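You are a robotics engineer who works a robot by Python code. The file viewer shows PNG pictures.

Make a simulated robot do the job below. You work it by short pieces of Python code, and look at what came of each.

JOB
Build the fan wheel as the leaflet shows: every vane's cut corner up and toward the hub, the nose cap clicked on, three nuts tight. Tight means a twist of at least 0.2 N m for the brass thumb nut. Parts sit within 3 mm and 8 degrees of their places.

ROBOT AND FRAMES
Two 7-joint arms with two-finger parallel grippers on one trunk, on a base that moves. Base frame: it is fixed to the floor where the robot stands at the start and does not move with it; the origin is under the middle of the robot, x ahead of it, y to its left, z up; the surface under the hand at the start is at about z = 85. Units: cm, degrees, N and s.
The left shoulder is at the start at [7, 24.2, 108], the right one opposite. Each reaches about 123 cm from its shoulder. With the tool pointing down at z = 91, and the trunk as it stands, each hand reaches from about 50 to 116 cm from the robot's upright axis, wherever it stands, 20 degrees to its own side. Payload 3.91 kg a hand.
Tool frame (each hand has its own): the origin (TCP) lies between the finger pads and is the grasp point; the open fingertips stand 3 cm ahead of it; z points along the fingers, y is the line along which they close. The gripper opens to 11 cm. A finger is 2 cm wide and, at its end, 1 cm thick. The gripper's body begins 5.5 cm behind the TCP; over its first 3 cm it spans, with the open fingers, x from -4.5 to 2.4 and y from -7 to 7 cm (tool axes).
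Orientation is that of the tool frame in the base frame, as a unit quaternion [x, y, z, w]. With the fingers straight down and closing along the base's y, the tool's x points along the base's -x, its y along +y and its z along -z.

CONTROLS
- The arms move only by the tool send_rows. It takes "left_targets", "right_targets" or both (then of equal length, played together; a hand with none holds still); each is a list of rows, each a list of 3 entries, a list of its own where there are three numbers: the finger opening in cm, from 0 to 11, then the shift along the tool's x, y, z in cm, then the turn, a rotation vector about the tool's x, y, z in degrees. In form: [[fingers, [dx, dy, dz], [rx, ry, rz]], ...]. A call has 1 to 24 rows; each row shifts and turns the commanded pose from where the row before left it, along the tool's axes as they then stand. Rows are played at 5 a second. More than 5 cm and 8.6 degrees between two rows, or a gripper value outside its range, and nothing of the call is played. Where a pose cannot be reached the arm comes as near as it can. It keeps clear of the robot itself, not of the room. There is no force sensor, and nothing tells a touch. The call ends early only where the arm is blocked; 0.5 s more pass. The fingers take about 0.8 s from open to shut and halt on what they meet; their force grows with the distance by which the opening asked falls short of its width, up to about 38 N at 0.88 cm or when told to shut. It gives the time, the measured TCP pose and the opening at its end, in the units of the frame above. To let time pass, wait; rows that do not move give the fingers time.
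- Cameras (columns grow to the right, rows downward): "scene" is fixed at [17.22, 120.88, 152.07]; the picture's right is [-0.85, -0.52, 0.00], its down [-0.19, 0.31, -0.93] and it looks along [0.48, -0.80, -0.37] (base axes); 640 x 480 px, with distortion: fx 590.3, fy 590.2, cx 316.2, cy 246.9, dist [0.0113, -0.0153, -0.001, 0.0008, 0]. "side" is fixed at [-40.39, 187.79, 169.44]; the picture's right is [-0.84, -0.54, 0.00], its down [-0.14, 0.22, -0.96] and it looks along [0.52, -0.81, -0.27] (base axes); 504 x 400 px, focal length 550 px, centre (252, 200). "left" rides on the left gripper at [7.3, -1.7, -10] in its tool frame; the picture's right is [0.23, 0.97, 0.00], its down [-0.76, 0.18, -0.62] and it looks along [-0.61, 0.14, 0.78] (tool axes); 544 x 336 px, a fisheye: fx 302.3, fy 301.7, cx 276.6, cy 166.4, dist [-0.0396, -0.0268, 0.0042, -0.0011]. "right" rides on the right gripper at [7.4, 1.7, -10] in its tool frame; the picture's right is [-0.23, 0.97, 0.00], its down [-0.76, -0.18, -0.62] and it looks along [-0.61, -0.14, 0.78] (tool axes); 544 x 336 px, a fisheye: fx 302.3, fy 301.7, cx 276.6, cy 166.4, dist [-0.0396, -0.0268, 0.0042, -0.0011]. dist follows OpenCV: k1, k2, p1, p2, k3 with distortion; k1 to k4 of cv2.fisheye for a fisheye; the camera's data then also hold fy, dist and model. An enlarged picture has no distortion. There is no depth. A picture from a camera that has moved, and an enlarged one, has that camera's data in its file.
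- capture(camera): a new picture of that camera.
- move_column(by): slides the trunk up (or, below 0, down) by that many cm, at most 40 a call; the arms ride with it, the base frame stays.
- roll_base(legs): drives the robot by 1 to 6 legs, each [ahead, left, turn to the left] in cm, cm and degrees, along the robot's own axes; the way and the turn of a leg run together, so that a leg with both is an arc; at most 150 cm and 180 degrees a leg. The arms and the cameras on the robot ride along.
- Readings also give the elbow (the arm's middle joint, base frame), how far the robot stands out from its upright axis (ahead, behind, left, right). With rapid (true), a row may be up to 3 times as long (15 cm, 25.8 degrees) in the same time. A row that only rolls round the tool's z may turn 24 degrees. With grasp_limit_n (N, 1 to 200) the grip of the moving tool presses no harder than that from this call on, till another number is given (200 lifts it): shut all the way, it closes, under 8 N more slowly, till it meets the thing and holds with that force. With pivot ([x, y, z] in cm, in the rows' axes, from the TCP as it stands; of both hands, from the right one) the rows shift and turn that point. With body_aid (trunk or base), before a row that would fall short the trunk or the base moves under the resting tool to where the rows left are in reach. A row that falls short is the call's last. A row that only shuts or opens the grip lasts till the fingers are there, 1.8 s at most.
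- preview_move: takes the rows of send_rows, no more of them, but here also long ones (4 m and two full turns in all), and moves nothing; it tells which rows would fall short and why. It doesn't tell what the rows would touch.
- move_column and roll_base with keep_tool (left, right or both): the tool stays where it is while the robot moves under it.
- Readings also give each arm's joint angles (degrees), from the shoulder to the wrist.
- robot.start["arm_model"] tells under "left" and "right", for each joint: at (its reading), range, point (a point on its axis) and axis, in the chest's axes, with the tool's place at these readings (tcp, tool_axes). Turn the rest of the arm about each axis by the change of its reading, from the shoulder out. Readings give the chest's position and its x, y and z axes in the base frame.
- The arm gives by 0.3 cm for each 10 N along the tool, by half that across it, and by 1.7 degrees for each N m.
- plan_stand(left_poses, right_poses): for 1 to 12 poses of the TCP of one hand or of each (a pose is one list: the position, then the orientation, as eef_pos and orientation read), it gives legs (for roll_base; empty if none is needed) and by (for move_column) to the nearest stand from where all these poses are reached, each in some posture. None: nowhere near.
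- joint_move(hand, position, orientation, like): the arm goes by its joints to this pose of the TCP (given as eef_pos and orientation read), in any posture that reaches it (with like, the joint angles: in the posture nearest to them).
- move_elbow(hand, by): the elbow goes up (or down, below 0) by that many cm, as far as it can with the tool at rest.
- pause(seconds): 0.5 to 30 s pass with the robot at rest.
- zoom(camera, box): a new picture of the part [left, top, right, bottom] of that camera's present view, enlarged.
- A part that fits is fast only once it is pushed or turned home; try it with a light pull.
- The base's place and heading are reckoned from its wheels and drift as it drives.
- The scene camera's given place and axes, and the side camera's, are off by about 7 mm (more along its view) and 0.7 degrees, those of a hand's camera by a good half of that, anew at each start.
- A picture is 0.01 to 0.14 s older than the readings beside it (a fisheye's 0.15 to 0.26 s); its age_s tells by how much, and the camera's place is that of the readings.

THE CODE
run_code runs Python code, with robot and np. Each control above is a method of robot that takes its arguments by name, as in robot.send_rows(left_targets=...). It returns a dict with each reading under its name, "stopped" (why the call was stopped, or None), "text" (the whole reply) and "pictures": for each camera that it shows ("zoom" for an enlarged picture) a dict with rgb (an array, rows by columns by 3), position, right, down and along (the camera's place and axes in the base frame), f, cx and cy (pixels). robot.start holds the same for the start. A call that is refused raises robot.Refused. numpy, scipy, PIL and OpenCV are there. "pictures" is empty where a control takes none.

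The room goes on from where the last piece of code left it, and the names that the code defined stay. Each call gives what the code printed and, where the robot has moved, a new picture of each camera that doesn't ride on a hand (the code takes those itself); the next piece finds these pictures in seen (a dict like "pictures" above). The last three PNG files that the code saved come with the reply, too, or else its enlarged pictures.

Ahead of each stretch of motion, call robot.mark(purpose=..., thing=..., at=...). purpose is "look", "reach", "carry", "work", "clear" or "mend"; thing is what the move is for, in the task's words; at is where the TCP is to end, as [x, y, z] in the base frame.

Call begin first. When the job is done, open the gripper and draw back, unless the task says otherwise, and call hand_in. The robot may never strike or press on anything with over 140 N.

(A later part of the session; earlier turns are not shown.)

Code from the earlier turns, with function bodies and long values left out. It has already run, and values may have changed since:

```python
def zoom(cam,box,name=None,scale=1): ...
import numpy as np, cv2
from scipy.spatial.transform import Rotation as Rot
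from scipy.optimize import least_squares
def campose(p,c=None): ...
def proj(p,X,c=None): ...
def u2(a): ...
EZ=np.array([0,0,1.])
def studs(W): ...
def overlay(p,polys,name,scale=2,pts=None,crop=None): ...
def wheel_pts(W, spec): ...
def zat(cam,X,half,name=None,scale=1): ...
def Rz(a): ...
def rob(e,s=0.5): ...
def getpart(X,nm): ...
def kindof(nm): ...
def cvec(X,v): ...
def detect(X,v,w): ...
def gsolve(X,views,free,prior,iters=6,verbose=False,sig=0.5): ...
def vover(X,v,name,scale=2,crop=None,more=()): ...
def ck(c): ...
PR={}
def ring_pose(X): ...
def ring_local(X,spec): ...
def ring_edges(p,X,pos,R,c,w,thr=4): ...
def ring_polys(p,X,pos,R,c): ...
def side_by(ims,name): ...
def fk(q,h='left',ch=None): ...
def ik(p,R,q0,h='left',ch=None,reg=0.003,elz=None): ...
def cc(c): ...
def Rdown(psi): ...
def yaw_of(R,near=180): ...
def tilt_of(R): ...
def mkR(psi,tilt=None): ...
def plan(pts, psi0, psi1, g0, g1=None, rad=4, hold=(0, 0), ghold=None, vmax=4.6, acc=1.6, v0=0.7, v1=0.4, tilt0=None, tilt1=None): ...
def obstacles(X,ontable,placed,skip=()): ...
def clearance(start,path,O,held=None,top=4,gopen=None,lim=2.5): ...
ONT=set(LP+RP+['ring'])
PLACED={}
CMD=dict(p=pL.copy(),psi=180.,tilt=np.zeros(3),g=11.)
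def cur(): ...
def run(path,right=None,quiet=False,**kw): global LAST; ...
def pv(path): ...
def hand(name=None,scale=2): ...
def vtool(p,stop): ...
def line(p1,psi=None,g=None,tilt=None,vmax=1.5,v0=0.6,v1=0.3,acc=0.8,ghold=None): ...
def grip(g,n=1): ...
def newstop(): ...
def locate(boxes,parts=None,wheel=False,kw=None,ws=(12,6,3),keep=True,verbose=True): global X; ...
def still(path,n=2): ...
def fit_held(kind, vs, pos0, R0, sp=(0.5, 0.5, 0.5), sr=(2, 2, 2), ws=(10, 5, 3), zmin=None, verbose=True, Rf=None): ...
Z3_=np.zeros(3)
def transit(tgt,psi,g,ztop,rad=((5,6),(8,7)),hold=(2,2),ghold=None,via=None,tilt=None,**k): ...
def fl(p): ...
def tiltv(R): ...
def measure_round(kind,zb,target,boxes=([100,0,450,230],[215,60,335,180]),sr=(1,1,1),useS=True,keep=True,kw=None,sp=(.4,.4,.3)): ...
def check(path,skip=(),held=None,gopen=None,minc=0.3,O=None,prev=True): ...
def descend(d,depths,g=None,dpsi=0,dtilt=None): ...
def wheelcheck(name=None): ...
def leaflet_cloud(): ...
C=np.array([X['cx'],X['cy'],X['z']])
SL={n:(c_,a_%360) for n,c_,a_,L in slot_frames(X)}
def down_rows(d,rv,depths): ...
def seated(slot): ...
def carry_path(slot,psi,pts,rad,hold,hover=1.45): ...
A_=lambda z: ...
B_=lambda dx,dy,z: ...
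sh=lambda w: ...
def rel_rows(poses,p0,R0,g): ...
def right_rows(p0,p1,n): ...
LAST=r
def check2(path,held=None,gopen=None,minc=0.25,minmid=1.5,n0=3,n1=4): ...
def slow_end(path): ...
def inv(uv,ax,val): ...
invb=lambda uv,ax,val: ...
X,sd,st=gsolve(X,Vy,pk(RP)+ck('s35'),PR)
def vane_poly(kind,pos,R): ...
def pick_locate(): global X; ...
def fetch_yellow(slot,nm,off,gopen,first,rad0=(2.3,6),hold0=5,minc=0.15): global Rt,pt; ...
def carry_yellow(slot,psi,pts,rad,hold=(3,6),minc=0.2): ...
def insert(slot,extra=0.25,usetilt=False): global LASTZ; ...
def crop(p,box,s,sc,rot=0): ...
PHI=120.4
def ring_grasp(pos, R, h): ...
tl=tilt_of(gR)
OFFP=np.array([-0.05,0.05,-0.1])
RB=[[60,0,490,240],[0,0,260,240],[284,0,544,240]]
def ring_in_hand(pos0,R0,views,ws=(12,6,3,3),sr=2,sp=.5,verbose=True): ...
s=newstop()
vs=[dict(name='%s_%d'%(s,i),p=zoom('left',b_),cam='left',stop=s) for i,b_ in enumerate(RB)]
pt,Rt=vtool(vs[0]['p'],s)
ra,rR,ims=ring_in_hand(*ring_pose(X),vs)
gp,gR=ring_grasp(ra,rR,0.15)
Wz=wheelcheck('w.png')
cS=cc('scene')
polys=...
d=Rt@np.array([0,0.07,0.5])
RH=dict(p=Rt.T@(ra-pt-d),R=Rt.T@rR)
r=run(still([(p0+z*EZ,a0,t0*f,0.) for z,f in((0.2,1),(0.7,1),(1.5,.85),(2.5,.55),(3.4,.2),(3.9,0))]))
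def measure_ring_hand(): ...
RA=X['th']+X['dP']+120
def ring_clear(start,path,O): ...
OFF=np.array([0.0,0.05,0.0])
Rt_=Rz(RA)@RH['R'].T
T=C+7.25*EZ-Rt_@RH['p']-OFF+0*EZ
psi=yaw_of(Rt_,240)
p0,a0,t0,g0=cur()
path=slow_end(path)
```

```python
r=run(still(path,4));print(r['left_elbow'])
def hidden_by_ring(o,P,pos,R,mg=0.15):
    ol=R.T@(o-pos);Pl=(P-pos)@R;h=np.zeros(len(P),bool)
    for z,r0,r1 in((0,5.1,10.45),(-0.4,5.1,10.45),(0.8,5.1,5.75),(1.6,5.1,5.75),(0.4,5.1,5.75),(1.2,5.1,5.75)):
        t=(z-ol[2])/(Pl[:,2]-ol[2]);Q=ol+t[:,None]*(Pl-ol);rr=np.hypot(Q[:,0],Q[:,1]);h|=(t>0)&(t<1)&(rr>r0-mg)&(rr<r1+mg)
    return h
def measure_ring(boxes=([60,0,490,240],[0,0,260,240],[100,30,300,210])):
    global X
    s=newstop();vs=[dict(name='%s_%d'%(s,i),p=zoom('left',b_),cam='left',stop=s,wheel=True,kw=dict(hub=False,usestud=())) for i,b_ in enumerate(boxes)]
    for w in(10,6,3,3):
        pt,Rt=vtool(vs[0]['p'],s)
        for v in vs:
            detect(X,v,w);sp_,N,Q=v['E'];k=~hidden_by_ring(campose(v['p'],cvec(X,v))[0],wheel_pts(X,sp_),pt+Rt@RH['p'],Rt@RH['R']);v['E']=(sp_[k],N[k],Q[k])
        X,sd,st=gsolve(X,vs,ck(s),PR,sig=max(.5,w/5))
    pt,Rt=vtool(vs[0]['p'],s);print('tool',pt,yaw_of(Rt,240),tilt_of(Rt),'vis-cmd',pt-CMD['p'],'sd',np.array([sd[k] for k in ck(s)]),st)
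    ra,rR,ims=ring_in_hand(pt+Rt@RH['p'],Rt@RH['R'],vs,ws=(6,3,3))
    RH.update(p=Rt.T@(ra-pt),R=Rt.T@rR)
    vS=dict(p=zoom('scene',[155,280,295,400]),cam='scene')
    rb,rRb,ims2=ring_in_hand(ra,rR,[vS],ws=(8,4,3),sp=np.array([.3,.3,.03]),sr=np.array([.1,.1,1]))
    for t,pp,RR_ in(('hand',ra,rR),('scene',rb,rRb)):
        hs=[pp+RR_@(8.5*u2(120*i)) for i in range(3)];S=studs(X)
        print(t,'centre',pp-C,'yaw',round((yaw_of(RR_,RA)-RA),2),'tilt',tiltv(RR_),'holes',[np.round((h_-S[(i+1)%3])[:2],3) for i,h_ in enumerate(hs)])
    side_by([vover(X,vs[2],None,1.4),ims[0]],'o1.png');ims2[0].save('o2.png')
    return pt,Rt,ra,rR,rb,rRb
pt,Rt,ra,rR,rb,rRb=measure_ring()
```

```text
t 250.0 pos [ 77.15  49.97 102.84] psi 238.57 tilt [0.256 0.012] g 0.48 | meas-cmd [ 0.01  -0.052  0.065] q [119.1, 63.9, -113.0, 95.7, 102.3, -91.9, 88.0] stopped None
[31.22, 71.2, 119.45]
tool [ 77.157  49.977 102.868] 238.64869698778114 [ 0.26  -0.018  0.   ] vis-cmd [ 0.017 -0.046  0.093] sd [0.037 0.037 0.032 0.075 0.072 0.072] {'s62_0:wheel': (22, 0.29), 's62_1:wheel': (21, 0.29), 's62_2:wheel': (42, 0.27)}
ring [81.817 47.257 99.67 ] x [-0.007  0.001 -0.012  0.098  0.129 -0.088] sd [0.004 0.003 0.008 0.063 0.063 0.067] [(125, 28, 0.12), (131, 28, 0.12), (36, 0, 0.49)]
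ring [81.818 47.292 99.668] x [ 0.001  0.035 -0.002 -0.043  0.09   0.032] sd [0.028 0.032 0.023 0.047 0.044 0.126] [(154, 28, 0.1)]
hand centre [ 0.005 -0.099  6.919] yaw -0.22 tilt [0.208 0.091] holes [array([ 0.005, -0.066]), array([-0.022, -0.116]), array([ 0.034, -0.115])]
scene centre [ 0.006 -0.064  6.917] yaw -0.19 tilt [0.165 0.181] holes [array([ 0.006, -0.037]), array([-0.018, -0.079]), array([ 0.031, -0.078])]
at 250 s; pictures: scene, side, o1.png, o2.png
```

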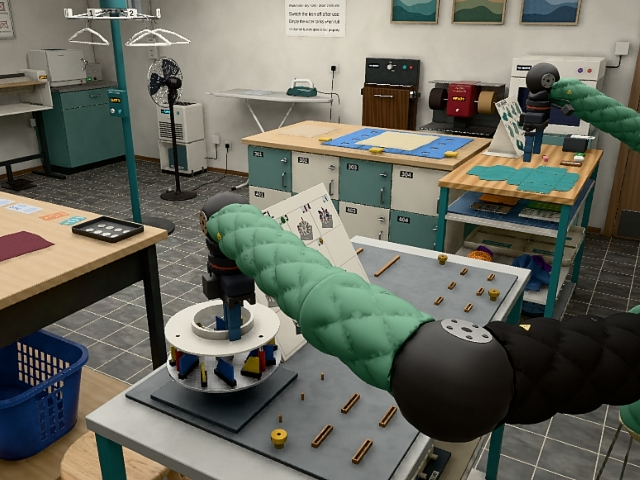

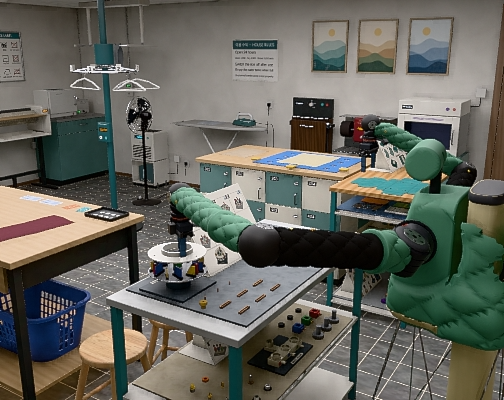

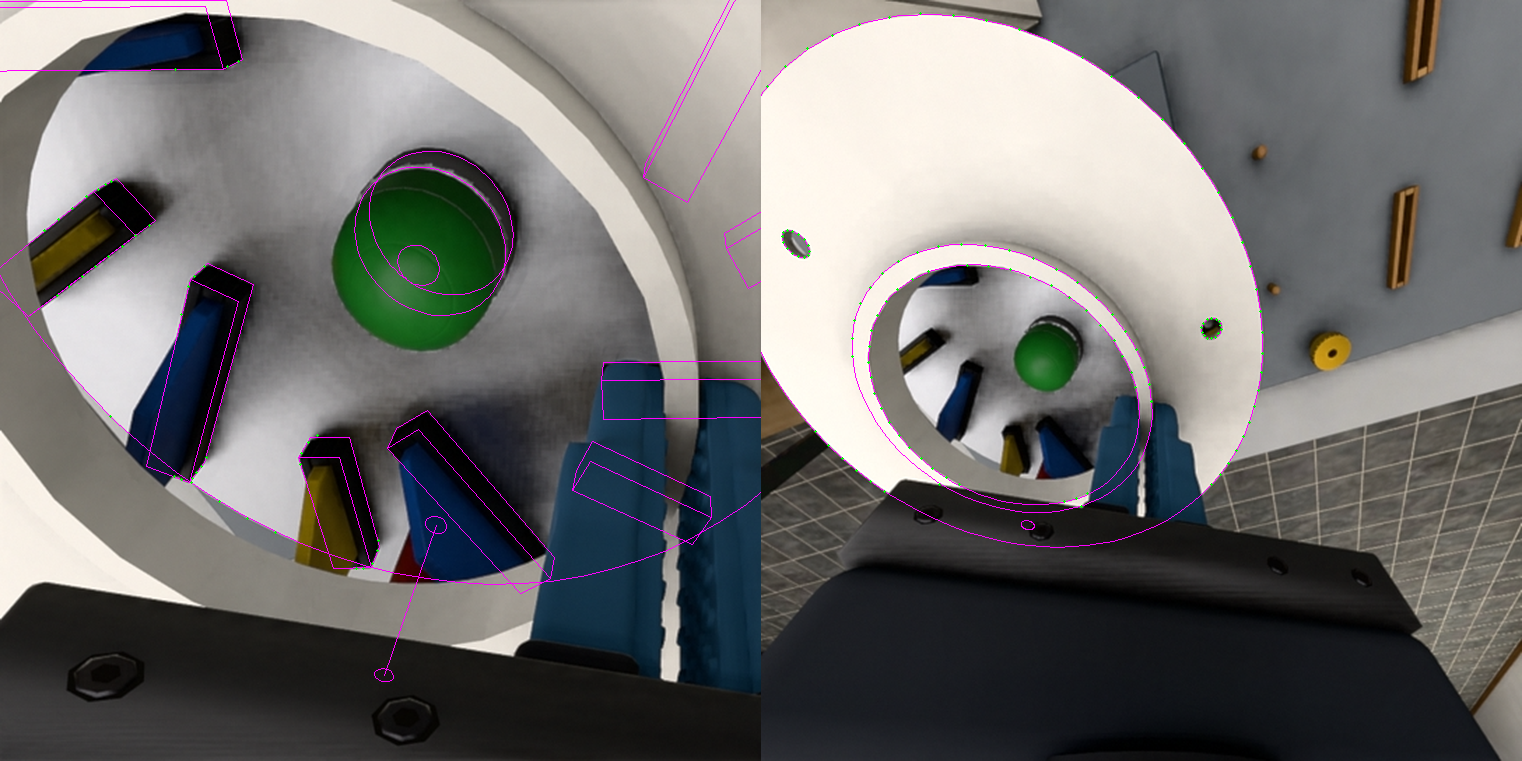

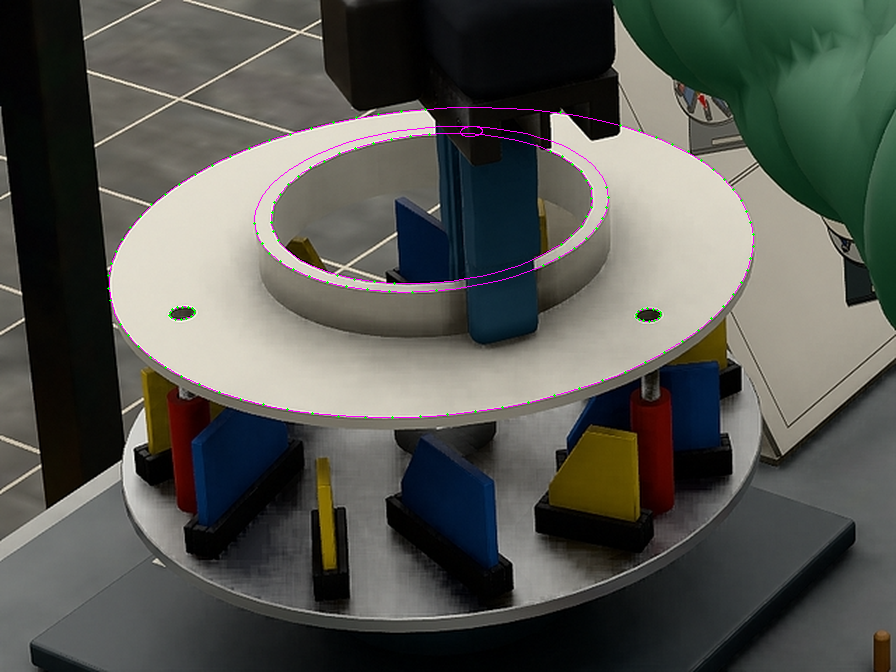

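```python
dR=Rz(0.2);d=(ra+np.array([-0.005,0.06,0]))+dR@(pt-ra)-pt;print(d)
r=run(still(down_rows(d,np.array([0,0,0.2]),[0.05,0.2,0.4,0.6,0.8,1.0]),3))
pt,Rt,ra,rR,rb,rRb=measure_ring()
```

```text
[-0.014  0.044  0.   ]
t 251.9 pos [ 77.13  50.16 101.89] psi 239.08 tilt [-0.113  0.199] g 0.48 | meas-cmd [0.004 0.094 0.115] q [118.4, 64.2, -113.0, 95.8, 102.1, -91.3, 88.4] stopped None
tool [ 77.148  50.138 101.871] 239.17157735673493 [0.065 0.08  0.   ] vis-cmd [0.023 0.072 0.096] sd [0.041 0.043 0.057 0.077 0.075 0.077] {'s63_0:wheel': (13, 0.34), 's63_1:wheel': (13, 0.36), 's63_2:wheel': (22, 0.21)}
ring [81.828 47.451 98.671] x [ 0.     0.001 -0.003  0.014  0.01   0.024] sd [0.004 0.003 0.008 0.063 0.064 0.072] [(125, 28, 0.14), (130, 28, 0.13), (38, 0, 0.52)]
ring [81.838 47.457 98.678] x [ 0.01   0.006  0.007 -0.07   0.089  0.049] sd [0.028 0.032 0.023 0.049 0.045 0.128] [(150, 27, 0.1)]
hand centre [0.017 0.095 5.921] yaw 0.33 tilt [0.026 0.198] holes [array([0.018, 0.046]), array([0.058, 0.12 ]), array([-0.025,  0.118])]
scene centre [0.027 0.101 5.927] yaw 0.38 tilt [-0.045  0.287] holes [array([0.028, 0.045]), array([0.074, 0.13 ]), array([-0.022,  0.128])]
at 252 s; pictures: scene, side, o1.png, o2.png
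```

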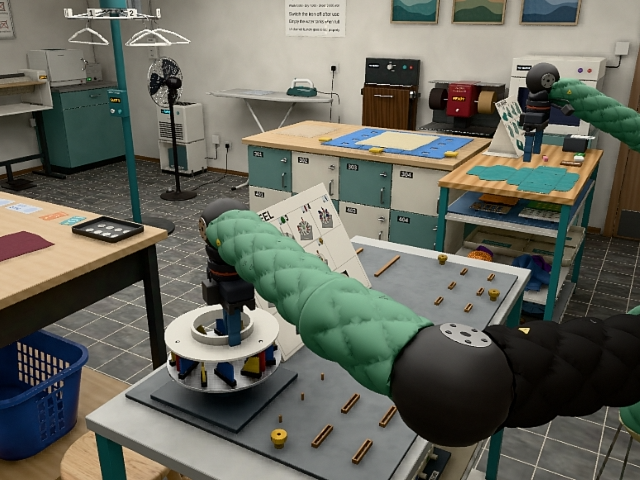

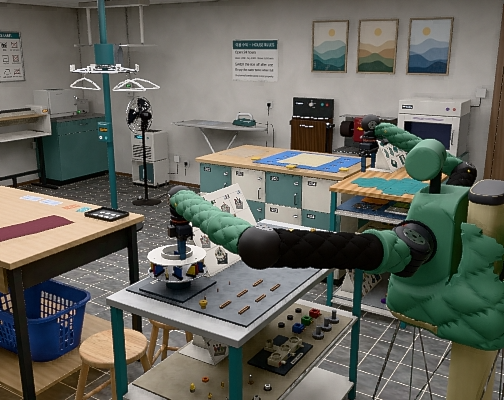

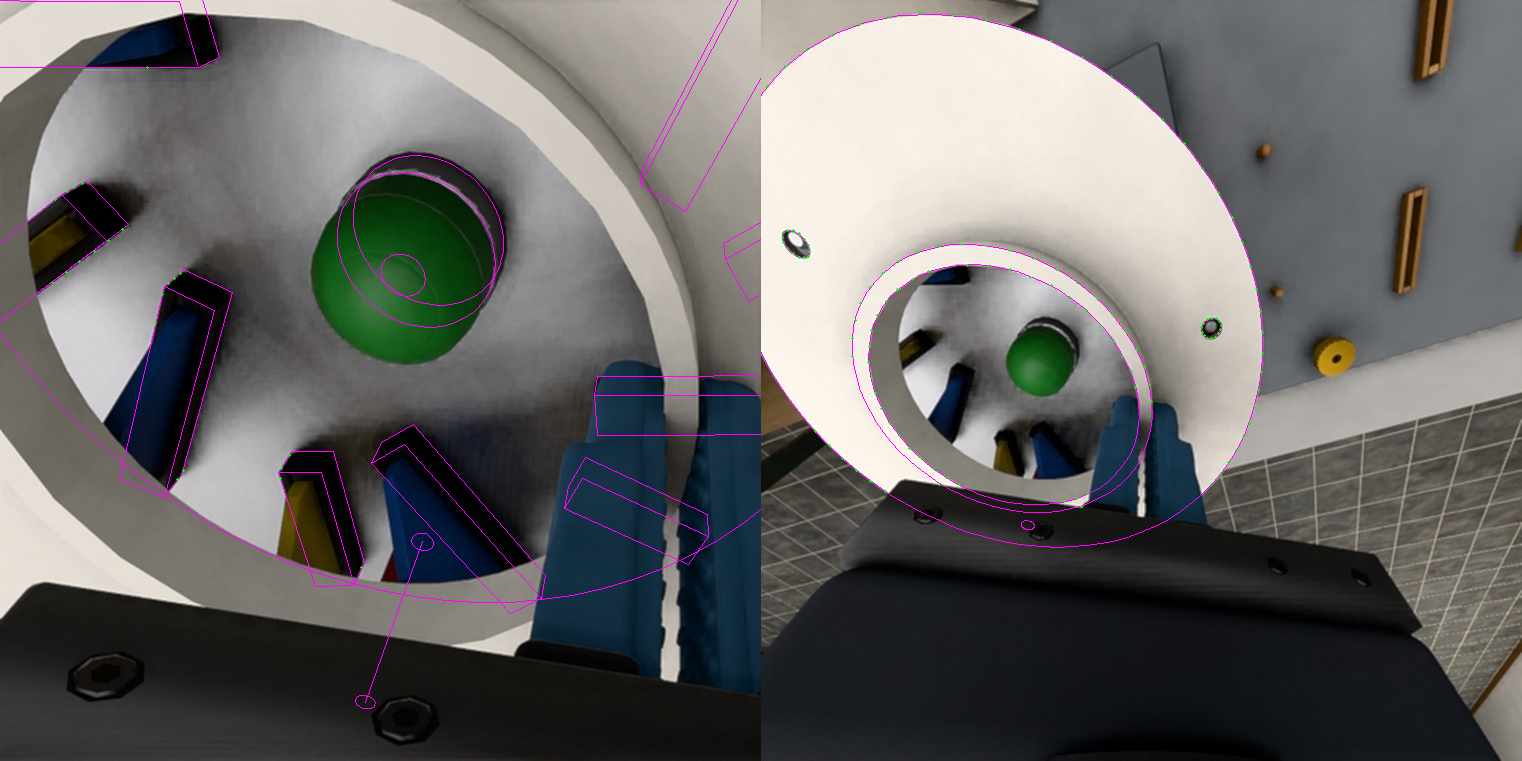

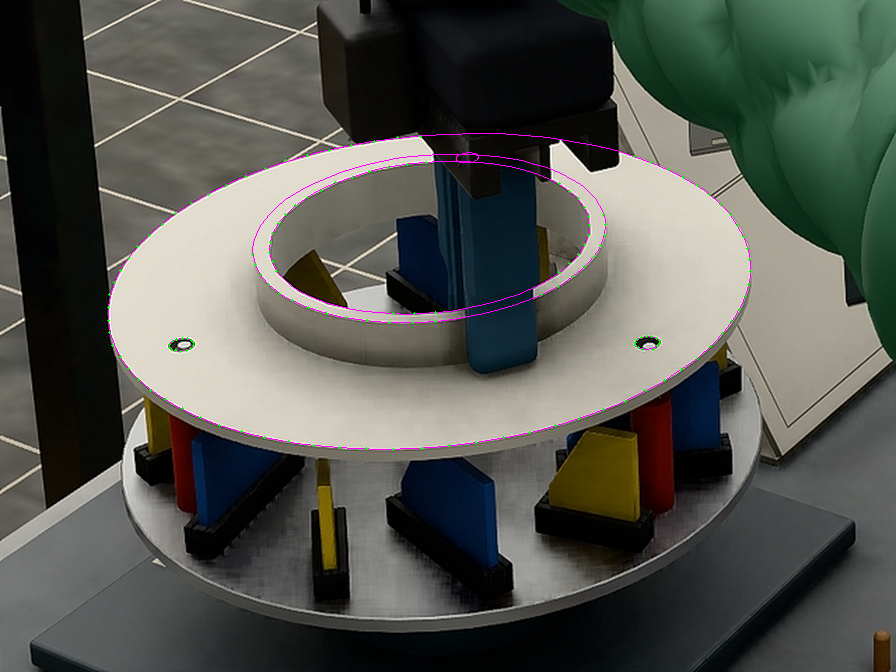

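```python
dR=Rz(-0.2);d=(ra+np.array([-0.015,-0.065,0]))+dR@(pt-ra)-pt
r=run(still(down_rows(d,np.array([0,0,-0.2]),[0.15,0.45,0.85,1.25,1.5,1.68]),3))
pt,Rt,ra,rR,rb,rRb=measure_ring()
```

```text
t 253.8 pos [ 77.1   50.12 100.39] psi 239.08 tilt [-0.043 -0.156] g 0.49 | meas-cmd [-0.02   0.103  0.295] q [117.2, 64.5, -113.0, 96.3, 101.2, -90.1, 88.6] stopped None
tool [ 77.168  50.1   100.314] 239.0658479081543 [ 0.112 -0.211 -0.   ] vis-cmd [0.048 0.082 0.219] sd [0.042 0.041 0.059 0.078 0.077 0.078] {'s64_2:wheel': (10, 0.09)}
ring [81.859 47.407 97.142] x [-0.     0.     0.007 -0.018 -0.062 -0.054] sd [0.004 0.003 0.008 0.063 0.064 0.1  ] [(119, 20, 0.13), (125, 20, 0.15), (37, 0, 0.47)]
ring [81.867 47.376 97.159] x [ 0.008 -0.031  0.017 -0.077  0.096  0.194] sd [0.028 0.032 0.023 0.052 0.047 0.146] [(148, 23, 0.12)]
hand centre [0.047 0.051 4.392] yaw 0.17 tilt [ 0.055 -0.154] holes [array([0.048, 0.026]), array([0.068, 0.064]), array([0.026, 0.063])]
scene centre [0.055 0.02  4.409] yaw 0.36 tilt [-0.022 -0.058] holes [array([ 0.057, -0.034]), array([0.101, 0.047]), array([0.009, 0.045])]
at 254 s; pictures: scene, side, o1.png, o2.png
```

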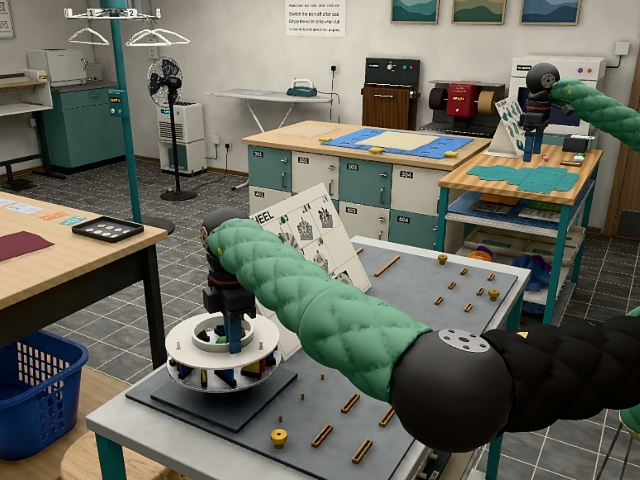

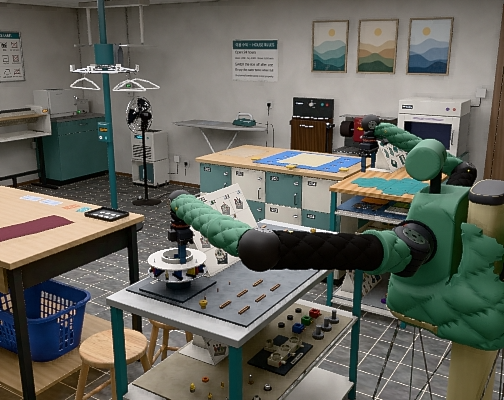

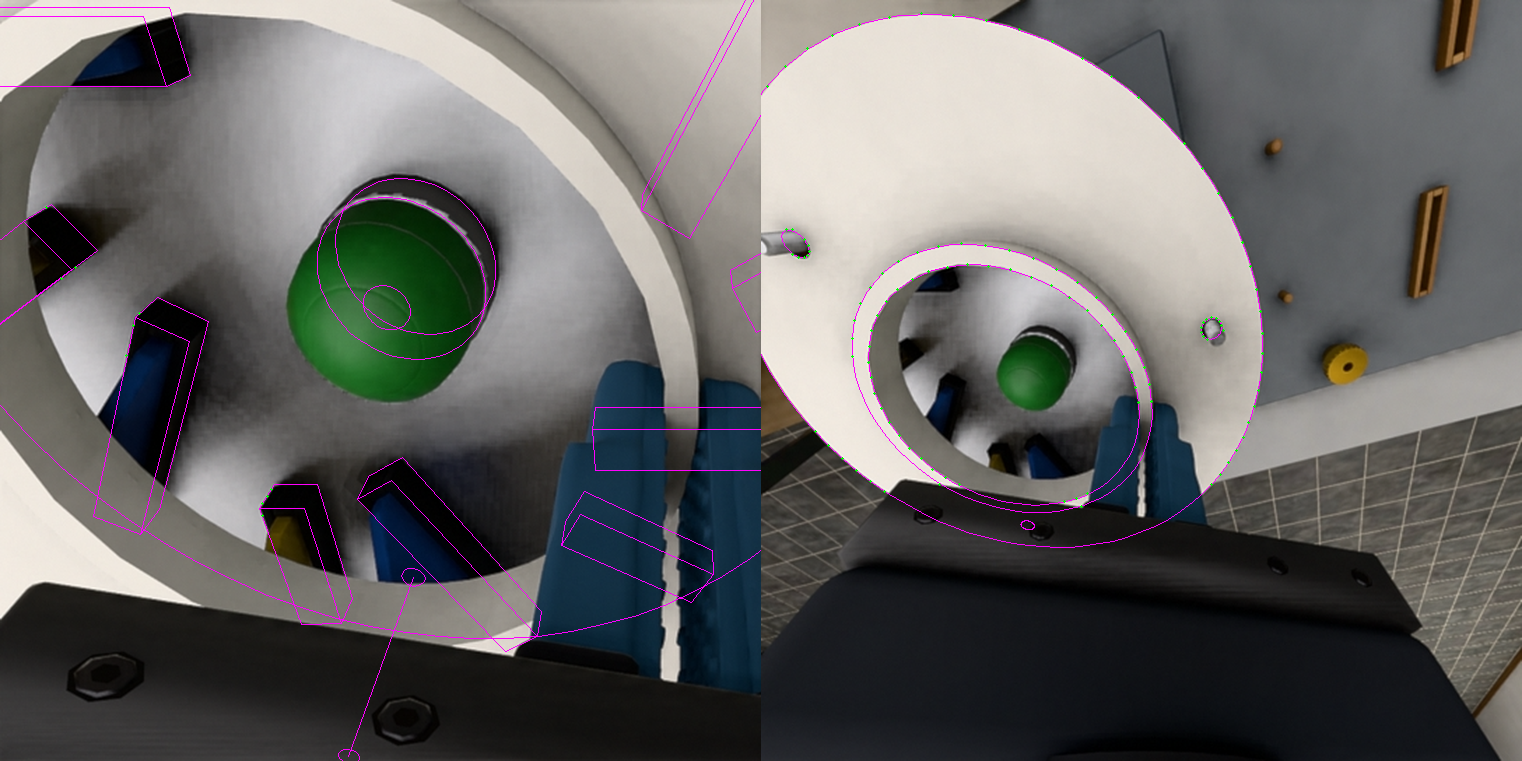

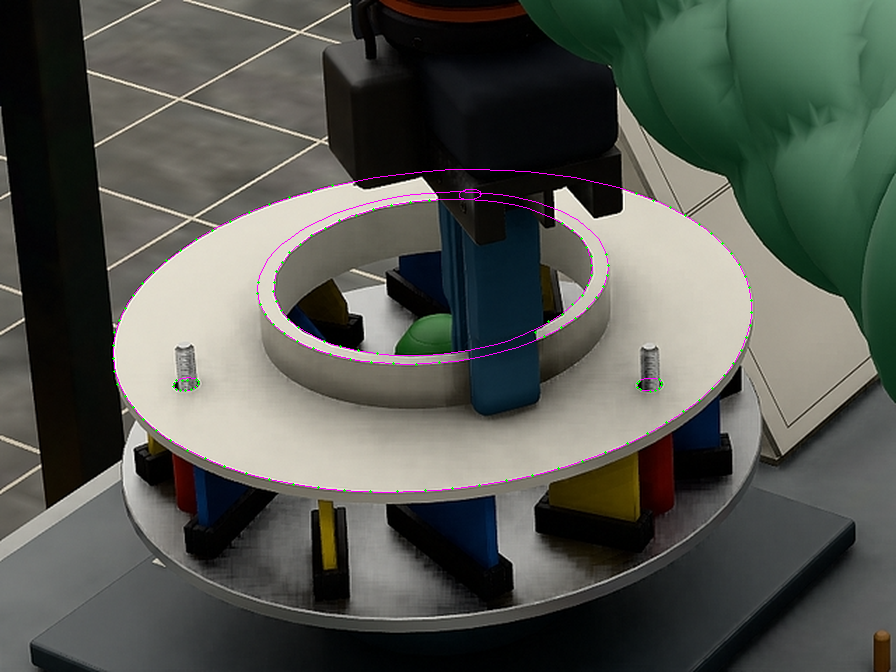

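```python
import inspect
print(CMD)
print(cur())
for n in ['nut1','nut2','nut3']:
    print(n,getpart(X,n))
print(studs(X))
print({k:round(v,3) for k,v in X.items() if k.startswith('rg') or k.startswith('nut') or k.startswith('n1') or k.startswith('n2')})
print(PLACED.keys(), ONT, RA)
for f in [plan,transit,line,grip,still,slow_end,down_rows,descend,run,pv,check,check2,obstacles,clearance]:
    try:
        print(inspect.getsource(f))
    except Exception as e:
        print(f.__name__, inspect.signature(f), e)
```

```text
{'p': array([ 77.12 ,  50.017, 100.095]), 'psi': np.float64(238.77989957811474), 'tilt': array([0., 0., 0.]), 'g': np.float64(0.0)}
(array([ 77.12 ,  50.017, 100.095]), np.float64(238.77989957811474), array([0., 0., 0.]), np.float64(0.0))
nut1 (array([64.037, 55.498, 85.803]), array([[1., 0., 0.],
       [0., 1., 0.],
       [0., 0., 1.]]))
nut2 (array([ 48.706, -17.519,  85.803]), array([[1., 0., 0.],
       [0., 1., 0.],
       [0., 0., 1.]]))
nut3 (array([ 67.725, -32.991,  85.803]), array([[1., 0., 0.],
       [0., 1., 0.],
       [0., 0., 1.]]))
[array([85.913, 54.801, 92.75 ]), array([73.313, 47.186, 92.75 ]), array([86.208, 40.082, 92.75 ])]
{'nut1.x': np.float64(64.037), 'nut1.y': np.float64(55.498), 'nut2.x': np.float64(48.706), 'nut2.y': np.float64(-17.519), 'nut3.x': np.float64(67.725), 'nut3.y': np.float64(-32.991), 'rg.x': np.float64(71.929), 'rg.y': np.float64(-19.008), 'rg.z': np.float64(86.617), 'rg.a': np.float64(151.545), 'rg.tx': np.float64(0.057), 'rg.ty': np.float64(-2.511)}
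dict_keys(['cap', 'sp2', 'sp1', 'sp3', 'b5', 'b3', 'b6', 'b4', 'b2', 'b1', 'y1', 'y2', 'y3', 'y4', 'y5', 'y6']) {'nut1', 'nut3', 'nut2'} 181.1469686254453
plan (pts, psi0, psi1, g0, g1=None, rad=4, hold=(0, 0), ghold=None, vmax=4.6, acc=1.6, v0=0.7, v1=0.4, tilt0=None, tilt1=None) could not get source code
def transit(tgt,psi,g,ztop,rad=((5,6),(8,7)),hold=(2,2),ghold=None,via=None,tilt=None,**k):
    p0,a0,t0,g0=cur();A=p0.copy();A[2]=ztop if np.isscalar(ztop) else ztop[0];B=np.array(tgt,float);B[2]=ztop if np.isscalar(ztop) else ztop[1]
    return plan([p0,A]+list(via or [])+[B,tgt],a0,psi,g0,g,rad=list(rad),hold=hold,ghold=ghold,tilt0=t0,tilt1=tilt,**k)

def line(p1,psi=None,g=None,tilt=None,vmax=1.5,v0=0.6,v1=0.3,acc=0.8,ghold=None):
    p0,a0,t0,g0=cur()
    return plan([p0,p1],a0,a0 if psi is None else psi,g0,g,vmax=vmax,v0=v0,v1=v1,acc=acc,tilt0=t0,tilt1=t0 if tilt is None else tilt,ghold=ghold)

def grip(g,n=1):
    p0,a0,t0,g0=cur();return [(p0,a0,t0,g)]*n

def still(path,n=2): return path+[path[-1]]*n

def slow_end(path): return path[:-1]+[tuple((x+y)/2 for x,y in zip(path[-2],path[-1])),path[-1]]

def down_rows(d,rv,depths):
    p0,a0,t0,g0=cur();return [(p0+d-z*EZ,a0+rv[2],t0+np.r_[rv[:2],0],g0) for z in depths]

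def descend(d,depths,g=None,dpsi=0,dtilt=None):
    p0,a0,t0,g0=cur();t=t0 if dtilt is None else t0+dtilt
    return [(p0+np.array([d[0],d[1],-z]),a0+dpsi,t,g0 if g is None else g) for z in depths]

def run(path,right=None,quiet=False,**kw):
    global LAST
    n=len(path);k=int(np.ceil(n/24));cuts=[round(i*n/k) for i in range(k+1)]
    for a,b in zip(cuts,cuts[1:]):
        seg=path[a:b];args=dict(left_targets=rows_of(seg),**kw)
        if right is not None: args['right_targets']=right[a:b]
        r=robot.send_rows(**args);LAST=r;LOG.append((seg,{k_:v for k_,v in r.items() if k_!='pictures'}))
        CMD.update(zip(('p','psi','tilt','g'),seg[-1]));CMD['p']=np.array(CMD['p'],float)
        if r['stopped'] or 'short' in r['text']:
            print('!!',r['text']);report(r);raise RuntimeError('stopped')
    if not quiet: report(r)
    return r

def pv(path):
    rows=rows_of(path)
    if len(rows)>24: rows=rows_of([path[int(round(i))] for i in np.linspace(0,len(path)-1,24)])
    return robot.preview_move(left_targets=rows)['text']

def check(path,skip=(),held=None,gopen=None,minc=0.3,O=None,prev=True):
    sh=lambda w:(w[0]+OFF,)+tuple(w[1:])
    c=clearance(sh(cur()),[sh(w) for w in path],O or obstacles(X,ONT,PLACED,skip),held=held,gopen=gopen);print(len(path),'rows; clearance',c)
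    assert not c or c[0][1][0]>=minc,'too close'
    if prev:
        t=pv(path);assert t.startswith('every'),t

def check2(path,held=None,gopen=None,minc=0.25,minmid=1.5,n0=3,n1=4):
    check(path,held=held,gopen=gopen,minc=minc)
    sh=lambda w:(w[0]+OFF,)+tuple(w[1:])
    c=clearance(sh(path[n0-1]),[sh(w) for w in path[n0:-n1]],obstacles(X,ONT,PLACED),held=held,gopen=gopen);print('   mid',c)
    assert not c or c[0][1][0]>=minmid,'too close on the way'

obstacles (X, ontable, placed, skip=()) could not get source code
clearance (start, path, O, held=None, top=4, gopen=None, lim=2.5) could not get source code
at 254 s; pictures: none, as the robot has not moved
```

```python
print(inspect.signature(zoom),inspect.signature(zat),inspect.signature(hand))
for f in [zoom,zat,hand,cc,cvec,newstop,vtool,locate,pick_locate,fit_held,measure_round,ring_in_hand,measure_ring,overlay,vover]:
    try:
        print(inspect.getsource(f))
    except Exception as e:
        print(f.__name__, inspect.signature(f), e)
a=zat('scene',np.array([81.8,47.4,97]),110,'a.png',4)
```

```text
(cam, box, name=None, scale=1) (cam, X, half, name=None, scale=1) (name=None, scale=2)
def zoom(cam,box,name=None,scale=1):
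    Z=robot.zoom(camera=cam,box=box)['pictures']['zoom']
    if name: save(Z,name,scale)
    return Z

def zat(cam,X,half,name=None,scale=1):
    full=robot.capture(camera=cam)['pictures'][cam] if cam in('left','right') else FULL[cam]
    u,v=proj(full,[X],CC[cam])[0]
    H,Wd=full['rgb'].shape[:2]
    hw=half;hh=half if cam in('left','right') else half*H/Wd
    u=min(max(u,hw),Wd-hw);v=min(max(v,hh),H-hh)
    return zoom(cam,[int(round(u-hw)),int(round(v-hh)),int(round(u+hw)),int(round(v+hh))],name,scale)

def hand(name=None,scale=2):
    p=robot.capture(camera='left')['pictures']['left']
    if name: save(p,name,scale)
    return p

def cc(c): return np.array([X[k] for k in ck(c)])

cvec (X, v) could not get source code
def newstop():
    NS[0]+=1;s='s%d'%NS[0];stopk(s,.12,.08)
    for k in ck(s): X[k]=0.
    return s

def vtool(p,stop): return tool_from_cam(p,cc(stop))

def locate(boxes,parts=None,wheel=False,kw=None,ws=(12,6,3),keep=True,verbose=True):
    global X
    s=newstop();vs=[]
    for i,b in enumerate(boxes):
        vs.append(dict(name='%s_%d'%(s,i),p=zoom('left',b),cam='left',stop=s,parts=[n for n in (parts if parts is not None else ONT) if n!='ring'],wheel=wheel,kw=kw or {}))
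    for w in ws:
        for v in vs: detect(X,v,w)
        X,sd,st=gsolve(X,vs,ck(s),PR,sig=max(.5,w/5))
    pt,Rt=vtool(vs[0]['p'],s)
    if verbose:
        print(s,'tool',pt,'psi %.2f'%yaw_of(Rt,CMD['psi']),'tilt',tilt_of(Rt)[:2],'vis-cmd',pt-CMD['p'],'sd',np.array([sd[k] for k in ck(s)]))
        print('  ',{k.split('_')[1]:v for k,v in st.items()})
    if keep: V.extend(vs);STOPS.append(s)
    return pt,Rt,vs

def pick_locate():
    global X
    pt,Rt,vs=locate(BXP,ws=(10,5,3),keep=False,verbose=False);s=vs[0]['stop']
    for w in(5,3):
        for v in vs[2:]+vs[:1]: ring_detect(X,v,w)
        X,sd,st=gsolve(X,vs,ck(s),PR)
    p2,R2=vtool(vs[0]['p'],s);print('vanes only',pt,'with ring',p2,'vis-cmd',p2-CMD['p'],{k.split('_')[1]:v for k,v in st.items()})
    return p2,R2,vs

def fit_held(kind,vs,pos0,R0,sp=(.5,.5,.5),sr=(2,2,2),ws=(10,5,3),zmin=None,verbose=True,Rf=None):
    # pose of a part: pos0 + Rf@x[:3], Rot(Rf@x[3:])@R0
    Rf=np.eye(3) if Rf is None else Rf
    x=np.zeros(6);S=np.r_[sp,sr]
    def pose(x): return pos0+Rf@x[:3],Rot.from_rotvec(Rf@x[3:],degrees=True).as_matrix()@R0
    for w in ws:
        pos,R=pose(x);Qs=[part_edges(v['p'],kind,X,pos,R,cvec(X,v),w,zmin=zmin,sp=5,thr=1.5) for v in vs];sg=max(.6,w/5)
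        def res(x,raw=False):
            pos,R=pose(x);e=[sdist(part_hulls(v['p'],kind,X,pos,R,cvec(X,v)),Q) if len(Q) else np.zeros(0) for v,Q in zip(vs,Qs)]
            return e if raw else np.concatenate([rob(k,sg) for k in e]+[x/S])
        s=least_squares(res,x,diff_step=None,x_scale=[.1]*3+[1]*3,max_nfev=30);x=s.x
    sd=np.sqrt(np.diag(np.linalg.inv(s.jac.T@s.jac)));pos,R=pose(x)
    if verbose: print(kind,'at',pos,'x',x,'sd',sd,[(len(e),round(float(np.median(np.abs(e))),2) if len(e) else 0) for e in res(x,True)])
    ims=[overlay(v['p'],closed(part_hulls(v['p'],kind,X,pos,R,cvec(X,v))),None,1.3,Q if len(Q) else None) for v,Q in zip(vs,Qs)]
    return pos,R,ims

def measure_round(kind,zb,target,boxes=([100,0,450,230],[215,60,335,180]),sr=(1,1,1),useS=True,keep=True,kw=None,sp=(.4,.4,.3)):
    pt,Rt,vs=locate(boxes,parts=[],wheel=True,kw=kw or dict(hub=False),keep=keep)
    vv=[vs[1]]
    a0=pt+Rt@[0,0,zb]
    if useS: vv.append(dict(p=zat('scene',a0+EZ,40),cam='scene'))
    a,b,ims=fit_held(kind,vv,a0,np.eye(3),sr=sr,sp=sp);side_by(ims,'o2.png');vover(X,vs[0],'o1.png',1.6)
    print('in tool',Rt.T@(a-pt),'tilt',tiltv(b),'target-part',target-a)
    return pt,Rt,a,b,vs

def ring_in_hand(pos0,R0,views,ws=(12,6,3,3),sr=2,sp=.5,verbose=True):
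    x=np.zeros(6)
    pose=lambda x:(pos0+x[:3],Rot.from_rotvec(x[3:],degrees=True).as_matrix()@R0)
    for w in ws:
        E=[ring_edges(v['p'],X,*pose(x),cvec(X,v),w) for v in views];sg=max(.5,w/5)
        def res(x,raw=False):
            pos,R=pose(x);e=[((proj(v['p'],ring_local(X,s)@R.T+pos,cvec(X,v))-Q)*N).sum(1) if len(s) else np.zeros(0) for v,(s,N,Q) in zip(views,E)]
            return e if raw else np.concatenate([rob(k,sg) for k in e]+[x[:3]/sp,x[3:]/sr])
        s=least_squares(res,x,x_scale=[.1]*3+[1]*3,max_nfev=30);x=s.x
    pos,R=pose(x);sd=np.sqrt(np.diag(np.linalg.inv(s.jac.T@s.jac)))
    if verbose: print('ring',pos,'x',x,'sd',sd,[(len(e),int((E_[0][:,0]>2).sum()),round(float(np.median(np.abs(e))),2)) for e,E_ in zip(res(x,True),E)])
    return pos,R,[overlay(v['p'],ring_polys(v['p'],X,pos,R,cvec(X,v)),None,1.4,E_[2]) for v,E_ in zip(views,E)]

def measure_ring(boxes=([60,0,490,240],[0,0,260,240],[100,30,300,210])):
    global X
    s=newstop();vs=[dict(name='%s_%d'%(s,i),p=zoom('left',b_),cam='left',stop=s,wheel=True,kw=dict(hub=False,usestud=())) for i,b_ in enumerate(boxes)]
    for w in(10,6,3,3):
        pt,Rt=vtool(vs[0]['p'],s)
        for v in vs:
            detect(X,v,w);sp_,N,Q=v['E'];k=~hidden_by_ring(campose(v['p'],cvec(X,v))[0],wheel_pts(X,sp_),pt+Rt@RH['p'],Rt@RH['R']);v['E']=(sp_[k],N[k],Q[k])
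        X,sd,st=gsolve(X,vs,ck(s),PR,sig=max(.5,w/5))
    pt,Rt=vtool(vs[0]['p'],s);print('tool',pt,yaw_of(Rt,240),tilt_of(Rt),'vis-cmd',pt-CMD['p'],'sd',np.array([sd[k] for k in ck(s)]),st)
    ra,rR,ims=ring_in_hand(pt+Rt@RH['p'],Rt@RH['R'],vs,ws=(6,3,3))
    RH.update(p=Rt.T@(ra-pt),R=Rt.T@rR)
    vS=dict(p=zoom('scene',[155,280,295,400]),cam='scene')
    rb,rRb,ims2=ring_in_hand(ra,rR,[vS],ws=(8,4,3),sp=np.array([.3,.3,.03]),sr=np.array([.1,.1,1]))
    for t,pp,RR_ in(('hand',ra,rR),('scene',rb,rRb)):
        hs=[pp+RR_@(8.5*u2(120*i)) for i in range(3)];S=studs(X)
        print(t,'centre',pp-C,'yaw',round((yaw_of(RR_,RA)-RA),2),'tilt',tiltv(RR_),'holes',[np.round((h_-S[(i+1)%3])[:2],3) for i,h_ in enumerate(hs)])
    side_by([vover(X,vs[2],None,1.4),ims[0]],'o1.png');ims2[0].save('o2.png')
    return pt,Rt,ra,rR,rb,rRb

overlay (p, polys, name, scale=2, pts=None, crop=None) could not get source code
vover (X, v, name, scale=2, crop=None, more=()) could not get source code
at 254 s; pictures: none, as the robot has not moved
```

```python
a=zat('scene',np.array([81.8,47.4,97]),70,'a.png',1.5)
ims=[]
from PIL import Image
for n in ['nut1','nut2','nut3']:
    z=zat('scene',getpart(X,n)[0]+EZ,16)
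    ims.append(Image.fromarray(z['rgb']))
side_by(ims,'b.png')
z=zat('side',np.array([84,14,99]),70,'c.png',1.5)
```

```text
at 254 s; pictures: a.png, b.png, c.png
```

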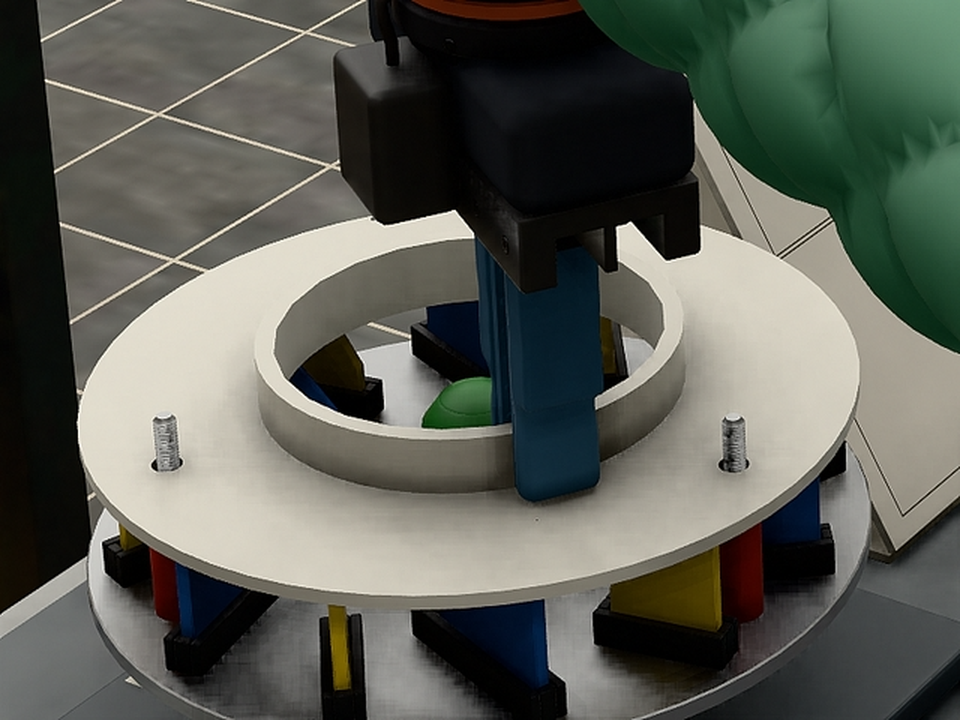

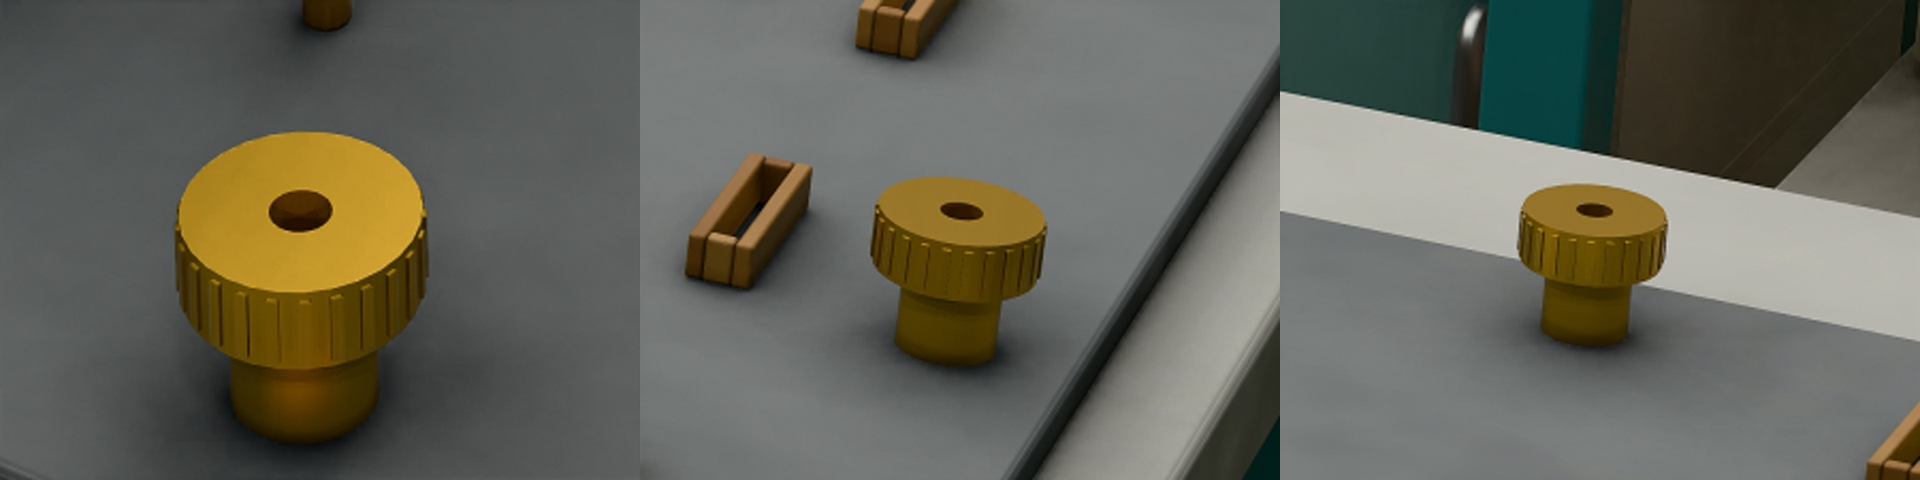

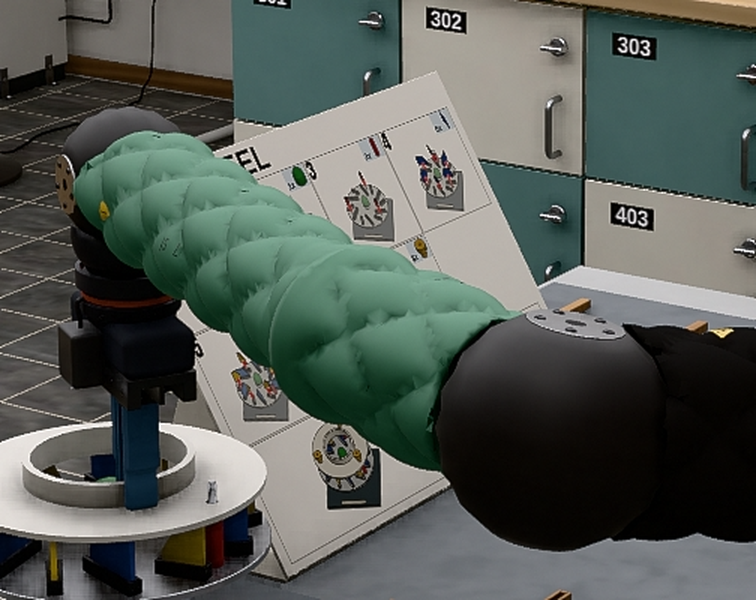

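```python
PLACED['ring']=(np.array([81.86,47.39,97.15]),RA)
O=obstacles(X,ONT,PLACED)
print({k:len(v) for k,v in O.items()})
S=studs(X)
for i in range(3):
    print('stud',i)
    for psi in range(-20,331,20):
        w=(np.r_[S[i][:2],101.7],psi,Z3_,2.6)
        c=clearance(w,[w],{'l':leaflet_cloud()},lim=6)
        c2=clearance(w,[w],{'ring':O['ring']},lim=6)
        print('  ',psi,c,c2)
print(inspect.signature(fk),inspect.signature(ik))
print({k:v for k,v in LAST.items() if k not in('pictures','text')})
```

```text
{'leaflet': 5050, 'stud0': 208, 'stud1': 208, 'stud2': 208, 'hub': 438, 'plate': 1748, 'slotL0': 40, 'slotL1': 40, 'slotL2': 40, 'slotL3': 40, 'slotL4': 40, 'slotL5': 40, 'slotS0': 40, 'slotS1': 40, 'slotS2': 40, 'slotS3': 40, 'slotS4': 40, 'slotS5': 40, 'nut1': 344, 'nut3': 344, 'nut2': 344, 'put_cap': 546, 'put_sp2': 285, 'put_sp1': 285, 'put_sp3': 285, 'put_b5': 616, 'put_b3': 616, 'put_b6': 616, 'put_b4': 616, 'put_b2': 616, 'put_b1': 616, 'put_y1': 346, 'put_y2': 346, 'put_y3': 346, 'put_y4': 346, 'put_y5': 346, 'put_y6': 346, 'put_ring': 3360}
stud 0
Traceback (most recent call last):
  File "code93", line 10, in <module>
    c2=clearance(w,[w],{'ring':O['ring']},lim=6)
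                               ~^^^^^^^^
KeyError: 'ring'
at 254 s; pictures: none, as the robot has not moved
```

```python
for i in range(3):
    print('stud',i)
    for psi in range(-20,331,20):
        w=(np.r_[S[i][:2],101.7],psi,Z3_,2.6)
        c=clearance(w,[w],{'l':leaflet_cloud()},lim=6)
        c2=clearance(w,[w],{'ring':O['put_ring']},lim=6)
        print('  ',psi,c,c2)
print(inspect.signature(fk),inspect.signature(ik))
print({k:v for k,v in LAST.items() if k not in('pictures','text')})
```

```text
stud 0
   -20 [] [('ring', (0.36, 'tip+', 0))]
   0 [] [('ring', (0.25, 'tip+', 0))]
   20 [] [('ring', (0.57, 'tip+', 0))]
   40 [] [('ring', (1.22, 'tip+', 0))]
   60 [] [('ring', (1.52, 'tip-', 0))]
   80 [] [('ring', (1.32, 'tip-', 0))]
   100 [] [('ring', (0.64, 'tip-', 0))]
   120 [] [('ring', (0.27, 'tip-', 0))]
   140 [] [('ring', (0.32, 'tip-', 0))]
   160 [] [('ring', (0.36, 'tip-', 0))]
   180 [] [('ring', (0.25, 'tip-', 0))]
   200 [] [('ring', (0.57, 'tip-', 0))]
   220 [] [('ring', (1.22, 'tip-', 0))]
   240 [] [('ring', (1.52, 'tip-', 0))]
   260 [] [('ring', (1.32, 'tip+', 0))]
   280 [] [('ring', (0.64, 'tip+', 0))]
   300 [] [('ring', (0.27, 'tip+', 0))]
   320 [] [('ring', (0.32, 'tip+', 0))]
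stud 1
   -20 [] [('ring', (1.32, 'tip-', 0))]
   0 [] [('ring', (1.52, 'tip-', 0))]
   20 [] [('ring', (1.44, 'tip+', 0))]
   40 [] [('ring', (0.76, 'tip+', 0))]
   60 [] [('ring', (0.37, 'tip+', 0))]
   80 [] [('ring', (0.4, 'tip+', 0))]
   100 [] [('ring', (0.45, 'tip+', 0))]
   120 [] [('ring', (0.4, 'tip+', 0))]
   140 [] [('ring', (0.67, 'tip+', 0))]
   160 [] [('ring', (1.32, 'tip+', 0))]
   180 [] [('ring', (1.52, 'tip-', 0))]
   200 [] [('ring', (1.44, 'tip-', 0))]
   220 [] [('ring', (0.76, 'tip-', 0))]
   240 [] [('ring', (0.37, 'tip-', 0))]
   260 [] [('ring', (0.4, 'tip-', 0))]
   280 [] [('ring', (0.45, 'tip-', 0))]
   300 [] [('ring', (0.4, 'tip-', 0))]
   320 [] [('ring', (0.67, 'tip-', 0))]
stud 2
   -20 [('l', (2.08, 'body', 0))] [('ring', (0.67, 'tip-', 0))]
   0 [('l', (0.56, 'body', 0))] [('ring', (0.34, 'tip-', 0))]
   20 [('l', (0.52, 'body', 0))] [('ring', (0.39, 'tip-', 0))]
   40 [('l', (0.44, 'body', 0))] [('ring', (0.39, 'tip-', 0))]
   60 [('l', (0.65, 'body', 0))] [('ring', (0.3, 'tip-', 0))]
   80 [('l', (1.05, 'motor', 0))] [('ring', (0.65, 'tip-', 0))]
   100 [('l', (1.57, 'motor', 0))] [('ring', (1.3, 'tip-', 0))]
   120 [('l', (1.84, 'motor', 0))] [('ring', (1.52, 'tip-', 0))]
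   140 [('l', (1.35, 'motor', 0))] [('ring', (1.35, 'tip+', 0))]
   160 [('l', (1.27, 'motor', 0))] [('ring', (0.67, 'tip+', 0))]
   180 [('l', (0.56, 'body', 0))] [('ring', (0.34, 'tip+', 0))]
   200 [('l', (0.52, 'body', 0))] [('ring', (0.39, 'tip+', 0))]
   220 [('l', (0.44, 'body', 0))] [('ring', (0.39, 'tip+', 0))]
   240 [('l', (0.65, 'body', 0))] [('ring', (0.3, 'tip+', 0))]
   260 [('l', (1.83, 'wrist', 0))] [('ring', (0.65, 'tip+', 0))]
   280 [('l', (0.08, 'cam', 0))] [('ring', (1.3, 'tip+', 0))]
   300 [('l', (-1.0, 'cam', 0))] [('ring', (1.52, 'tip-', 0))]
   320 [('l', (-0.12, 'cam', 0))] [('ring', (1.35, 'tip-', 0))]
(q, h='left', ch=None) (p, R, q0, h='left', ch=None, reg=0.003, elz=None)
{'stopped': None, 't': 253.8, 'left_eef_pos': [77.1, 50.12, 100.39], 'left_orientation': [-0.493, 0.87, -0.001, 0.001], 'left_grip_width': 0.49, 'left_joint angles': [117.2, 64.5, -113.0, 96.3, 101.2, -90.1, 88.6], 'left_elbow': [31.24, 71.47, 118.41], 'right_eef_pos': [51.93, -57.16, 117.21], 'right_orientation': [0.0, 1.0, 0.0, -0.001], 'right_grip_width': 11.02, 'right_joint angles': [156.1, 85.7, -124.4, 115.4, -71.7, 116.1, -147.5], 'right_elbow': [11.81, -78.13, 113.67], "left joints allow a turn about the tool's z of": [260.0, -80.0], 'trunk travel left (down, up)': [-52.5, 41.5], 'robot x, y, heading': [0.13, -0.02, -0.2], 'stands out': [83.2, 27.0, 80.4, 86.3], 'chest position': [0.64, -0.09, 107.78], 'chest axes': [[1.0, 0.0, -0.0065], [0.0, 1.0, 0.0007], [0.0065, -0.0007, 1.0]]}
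at 254 s; pictures: none, as the robot has not moved
```

```python
N1=getpart(X,'nut1')[0]
ZG=N1[2]+1.45+3.02   # TCP height with the fingertips at the head's lower edge
sv=dict(CMD);CMD['g']=1.7
tgt=np.r_[N1[:2]-[0,0.05],ZG+2.0]
path=transit(tgt,262,4.0,(104.5,103.5),rad=((3,5),(6,7)),hold=(2,1),ghold=(3,3))
CMD.update(sv)
path=grip(1.7,1)+path
for w in path: print(np.round(w[0],2),round(w[1],1),round(w[3],2))
sh=lambda w:(w[0]+OFF,)+tuple(w[1:])
print(OFF,clearance(sh(path[3]),[sh(w) for w in path[4:]],obstacles(X,ONT,PLACED)))
print(pv(path))
```

```text
[ 77.12  50.02 100.1 ] 238.8 1.7
[ 77.12  50.02 101.44] 238.8 1.7
[ 76.45  50.3  103.29] 239.7 1.7
[ 74.3   51.19 104.14] 241.9 1.83
[ 70.95  52.58 104.03] 245.7 2.28
[ 68.14  53.74 103.66] 249.3 2.78
[ 66.08  54.6  102.56] 252.3 3.21
[ 64.72  55.16 100.59] 255.3 3.59
[64.09 55.43 97.76] 258.4 3.9
[64.04 55.45 94.96] 260.8 4.0
[64.04 55.45 93.13] 262.0 4.0
[64.04 55.45 92.27] 262.0 4.0
[0.   0.05 0.  ] [('nut1', (1.3, 'tip-', 7))]
every row is in reach
at 254 s; pictures: scene, side
```

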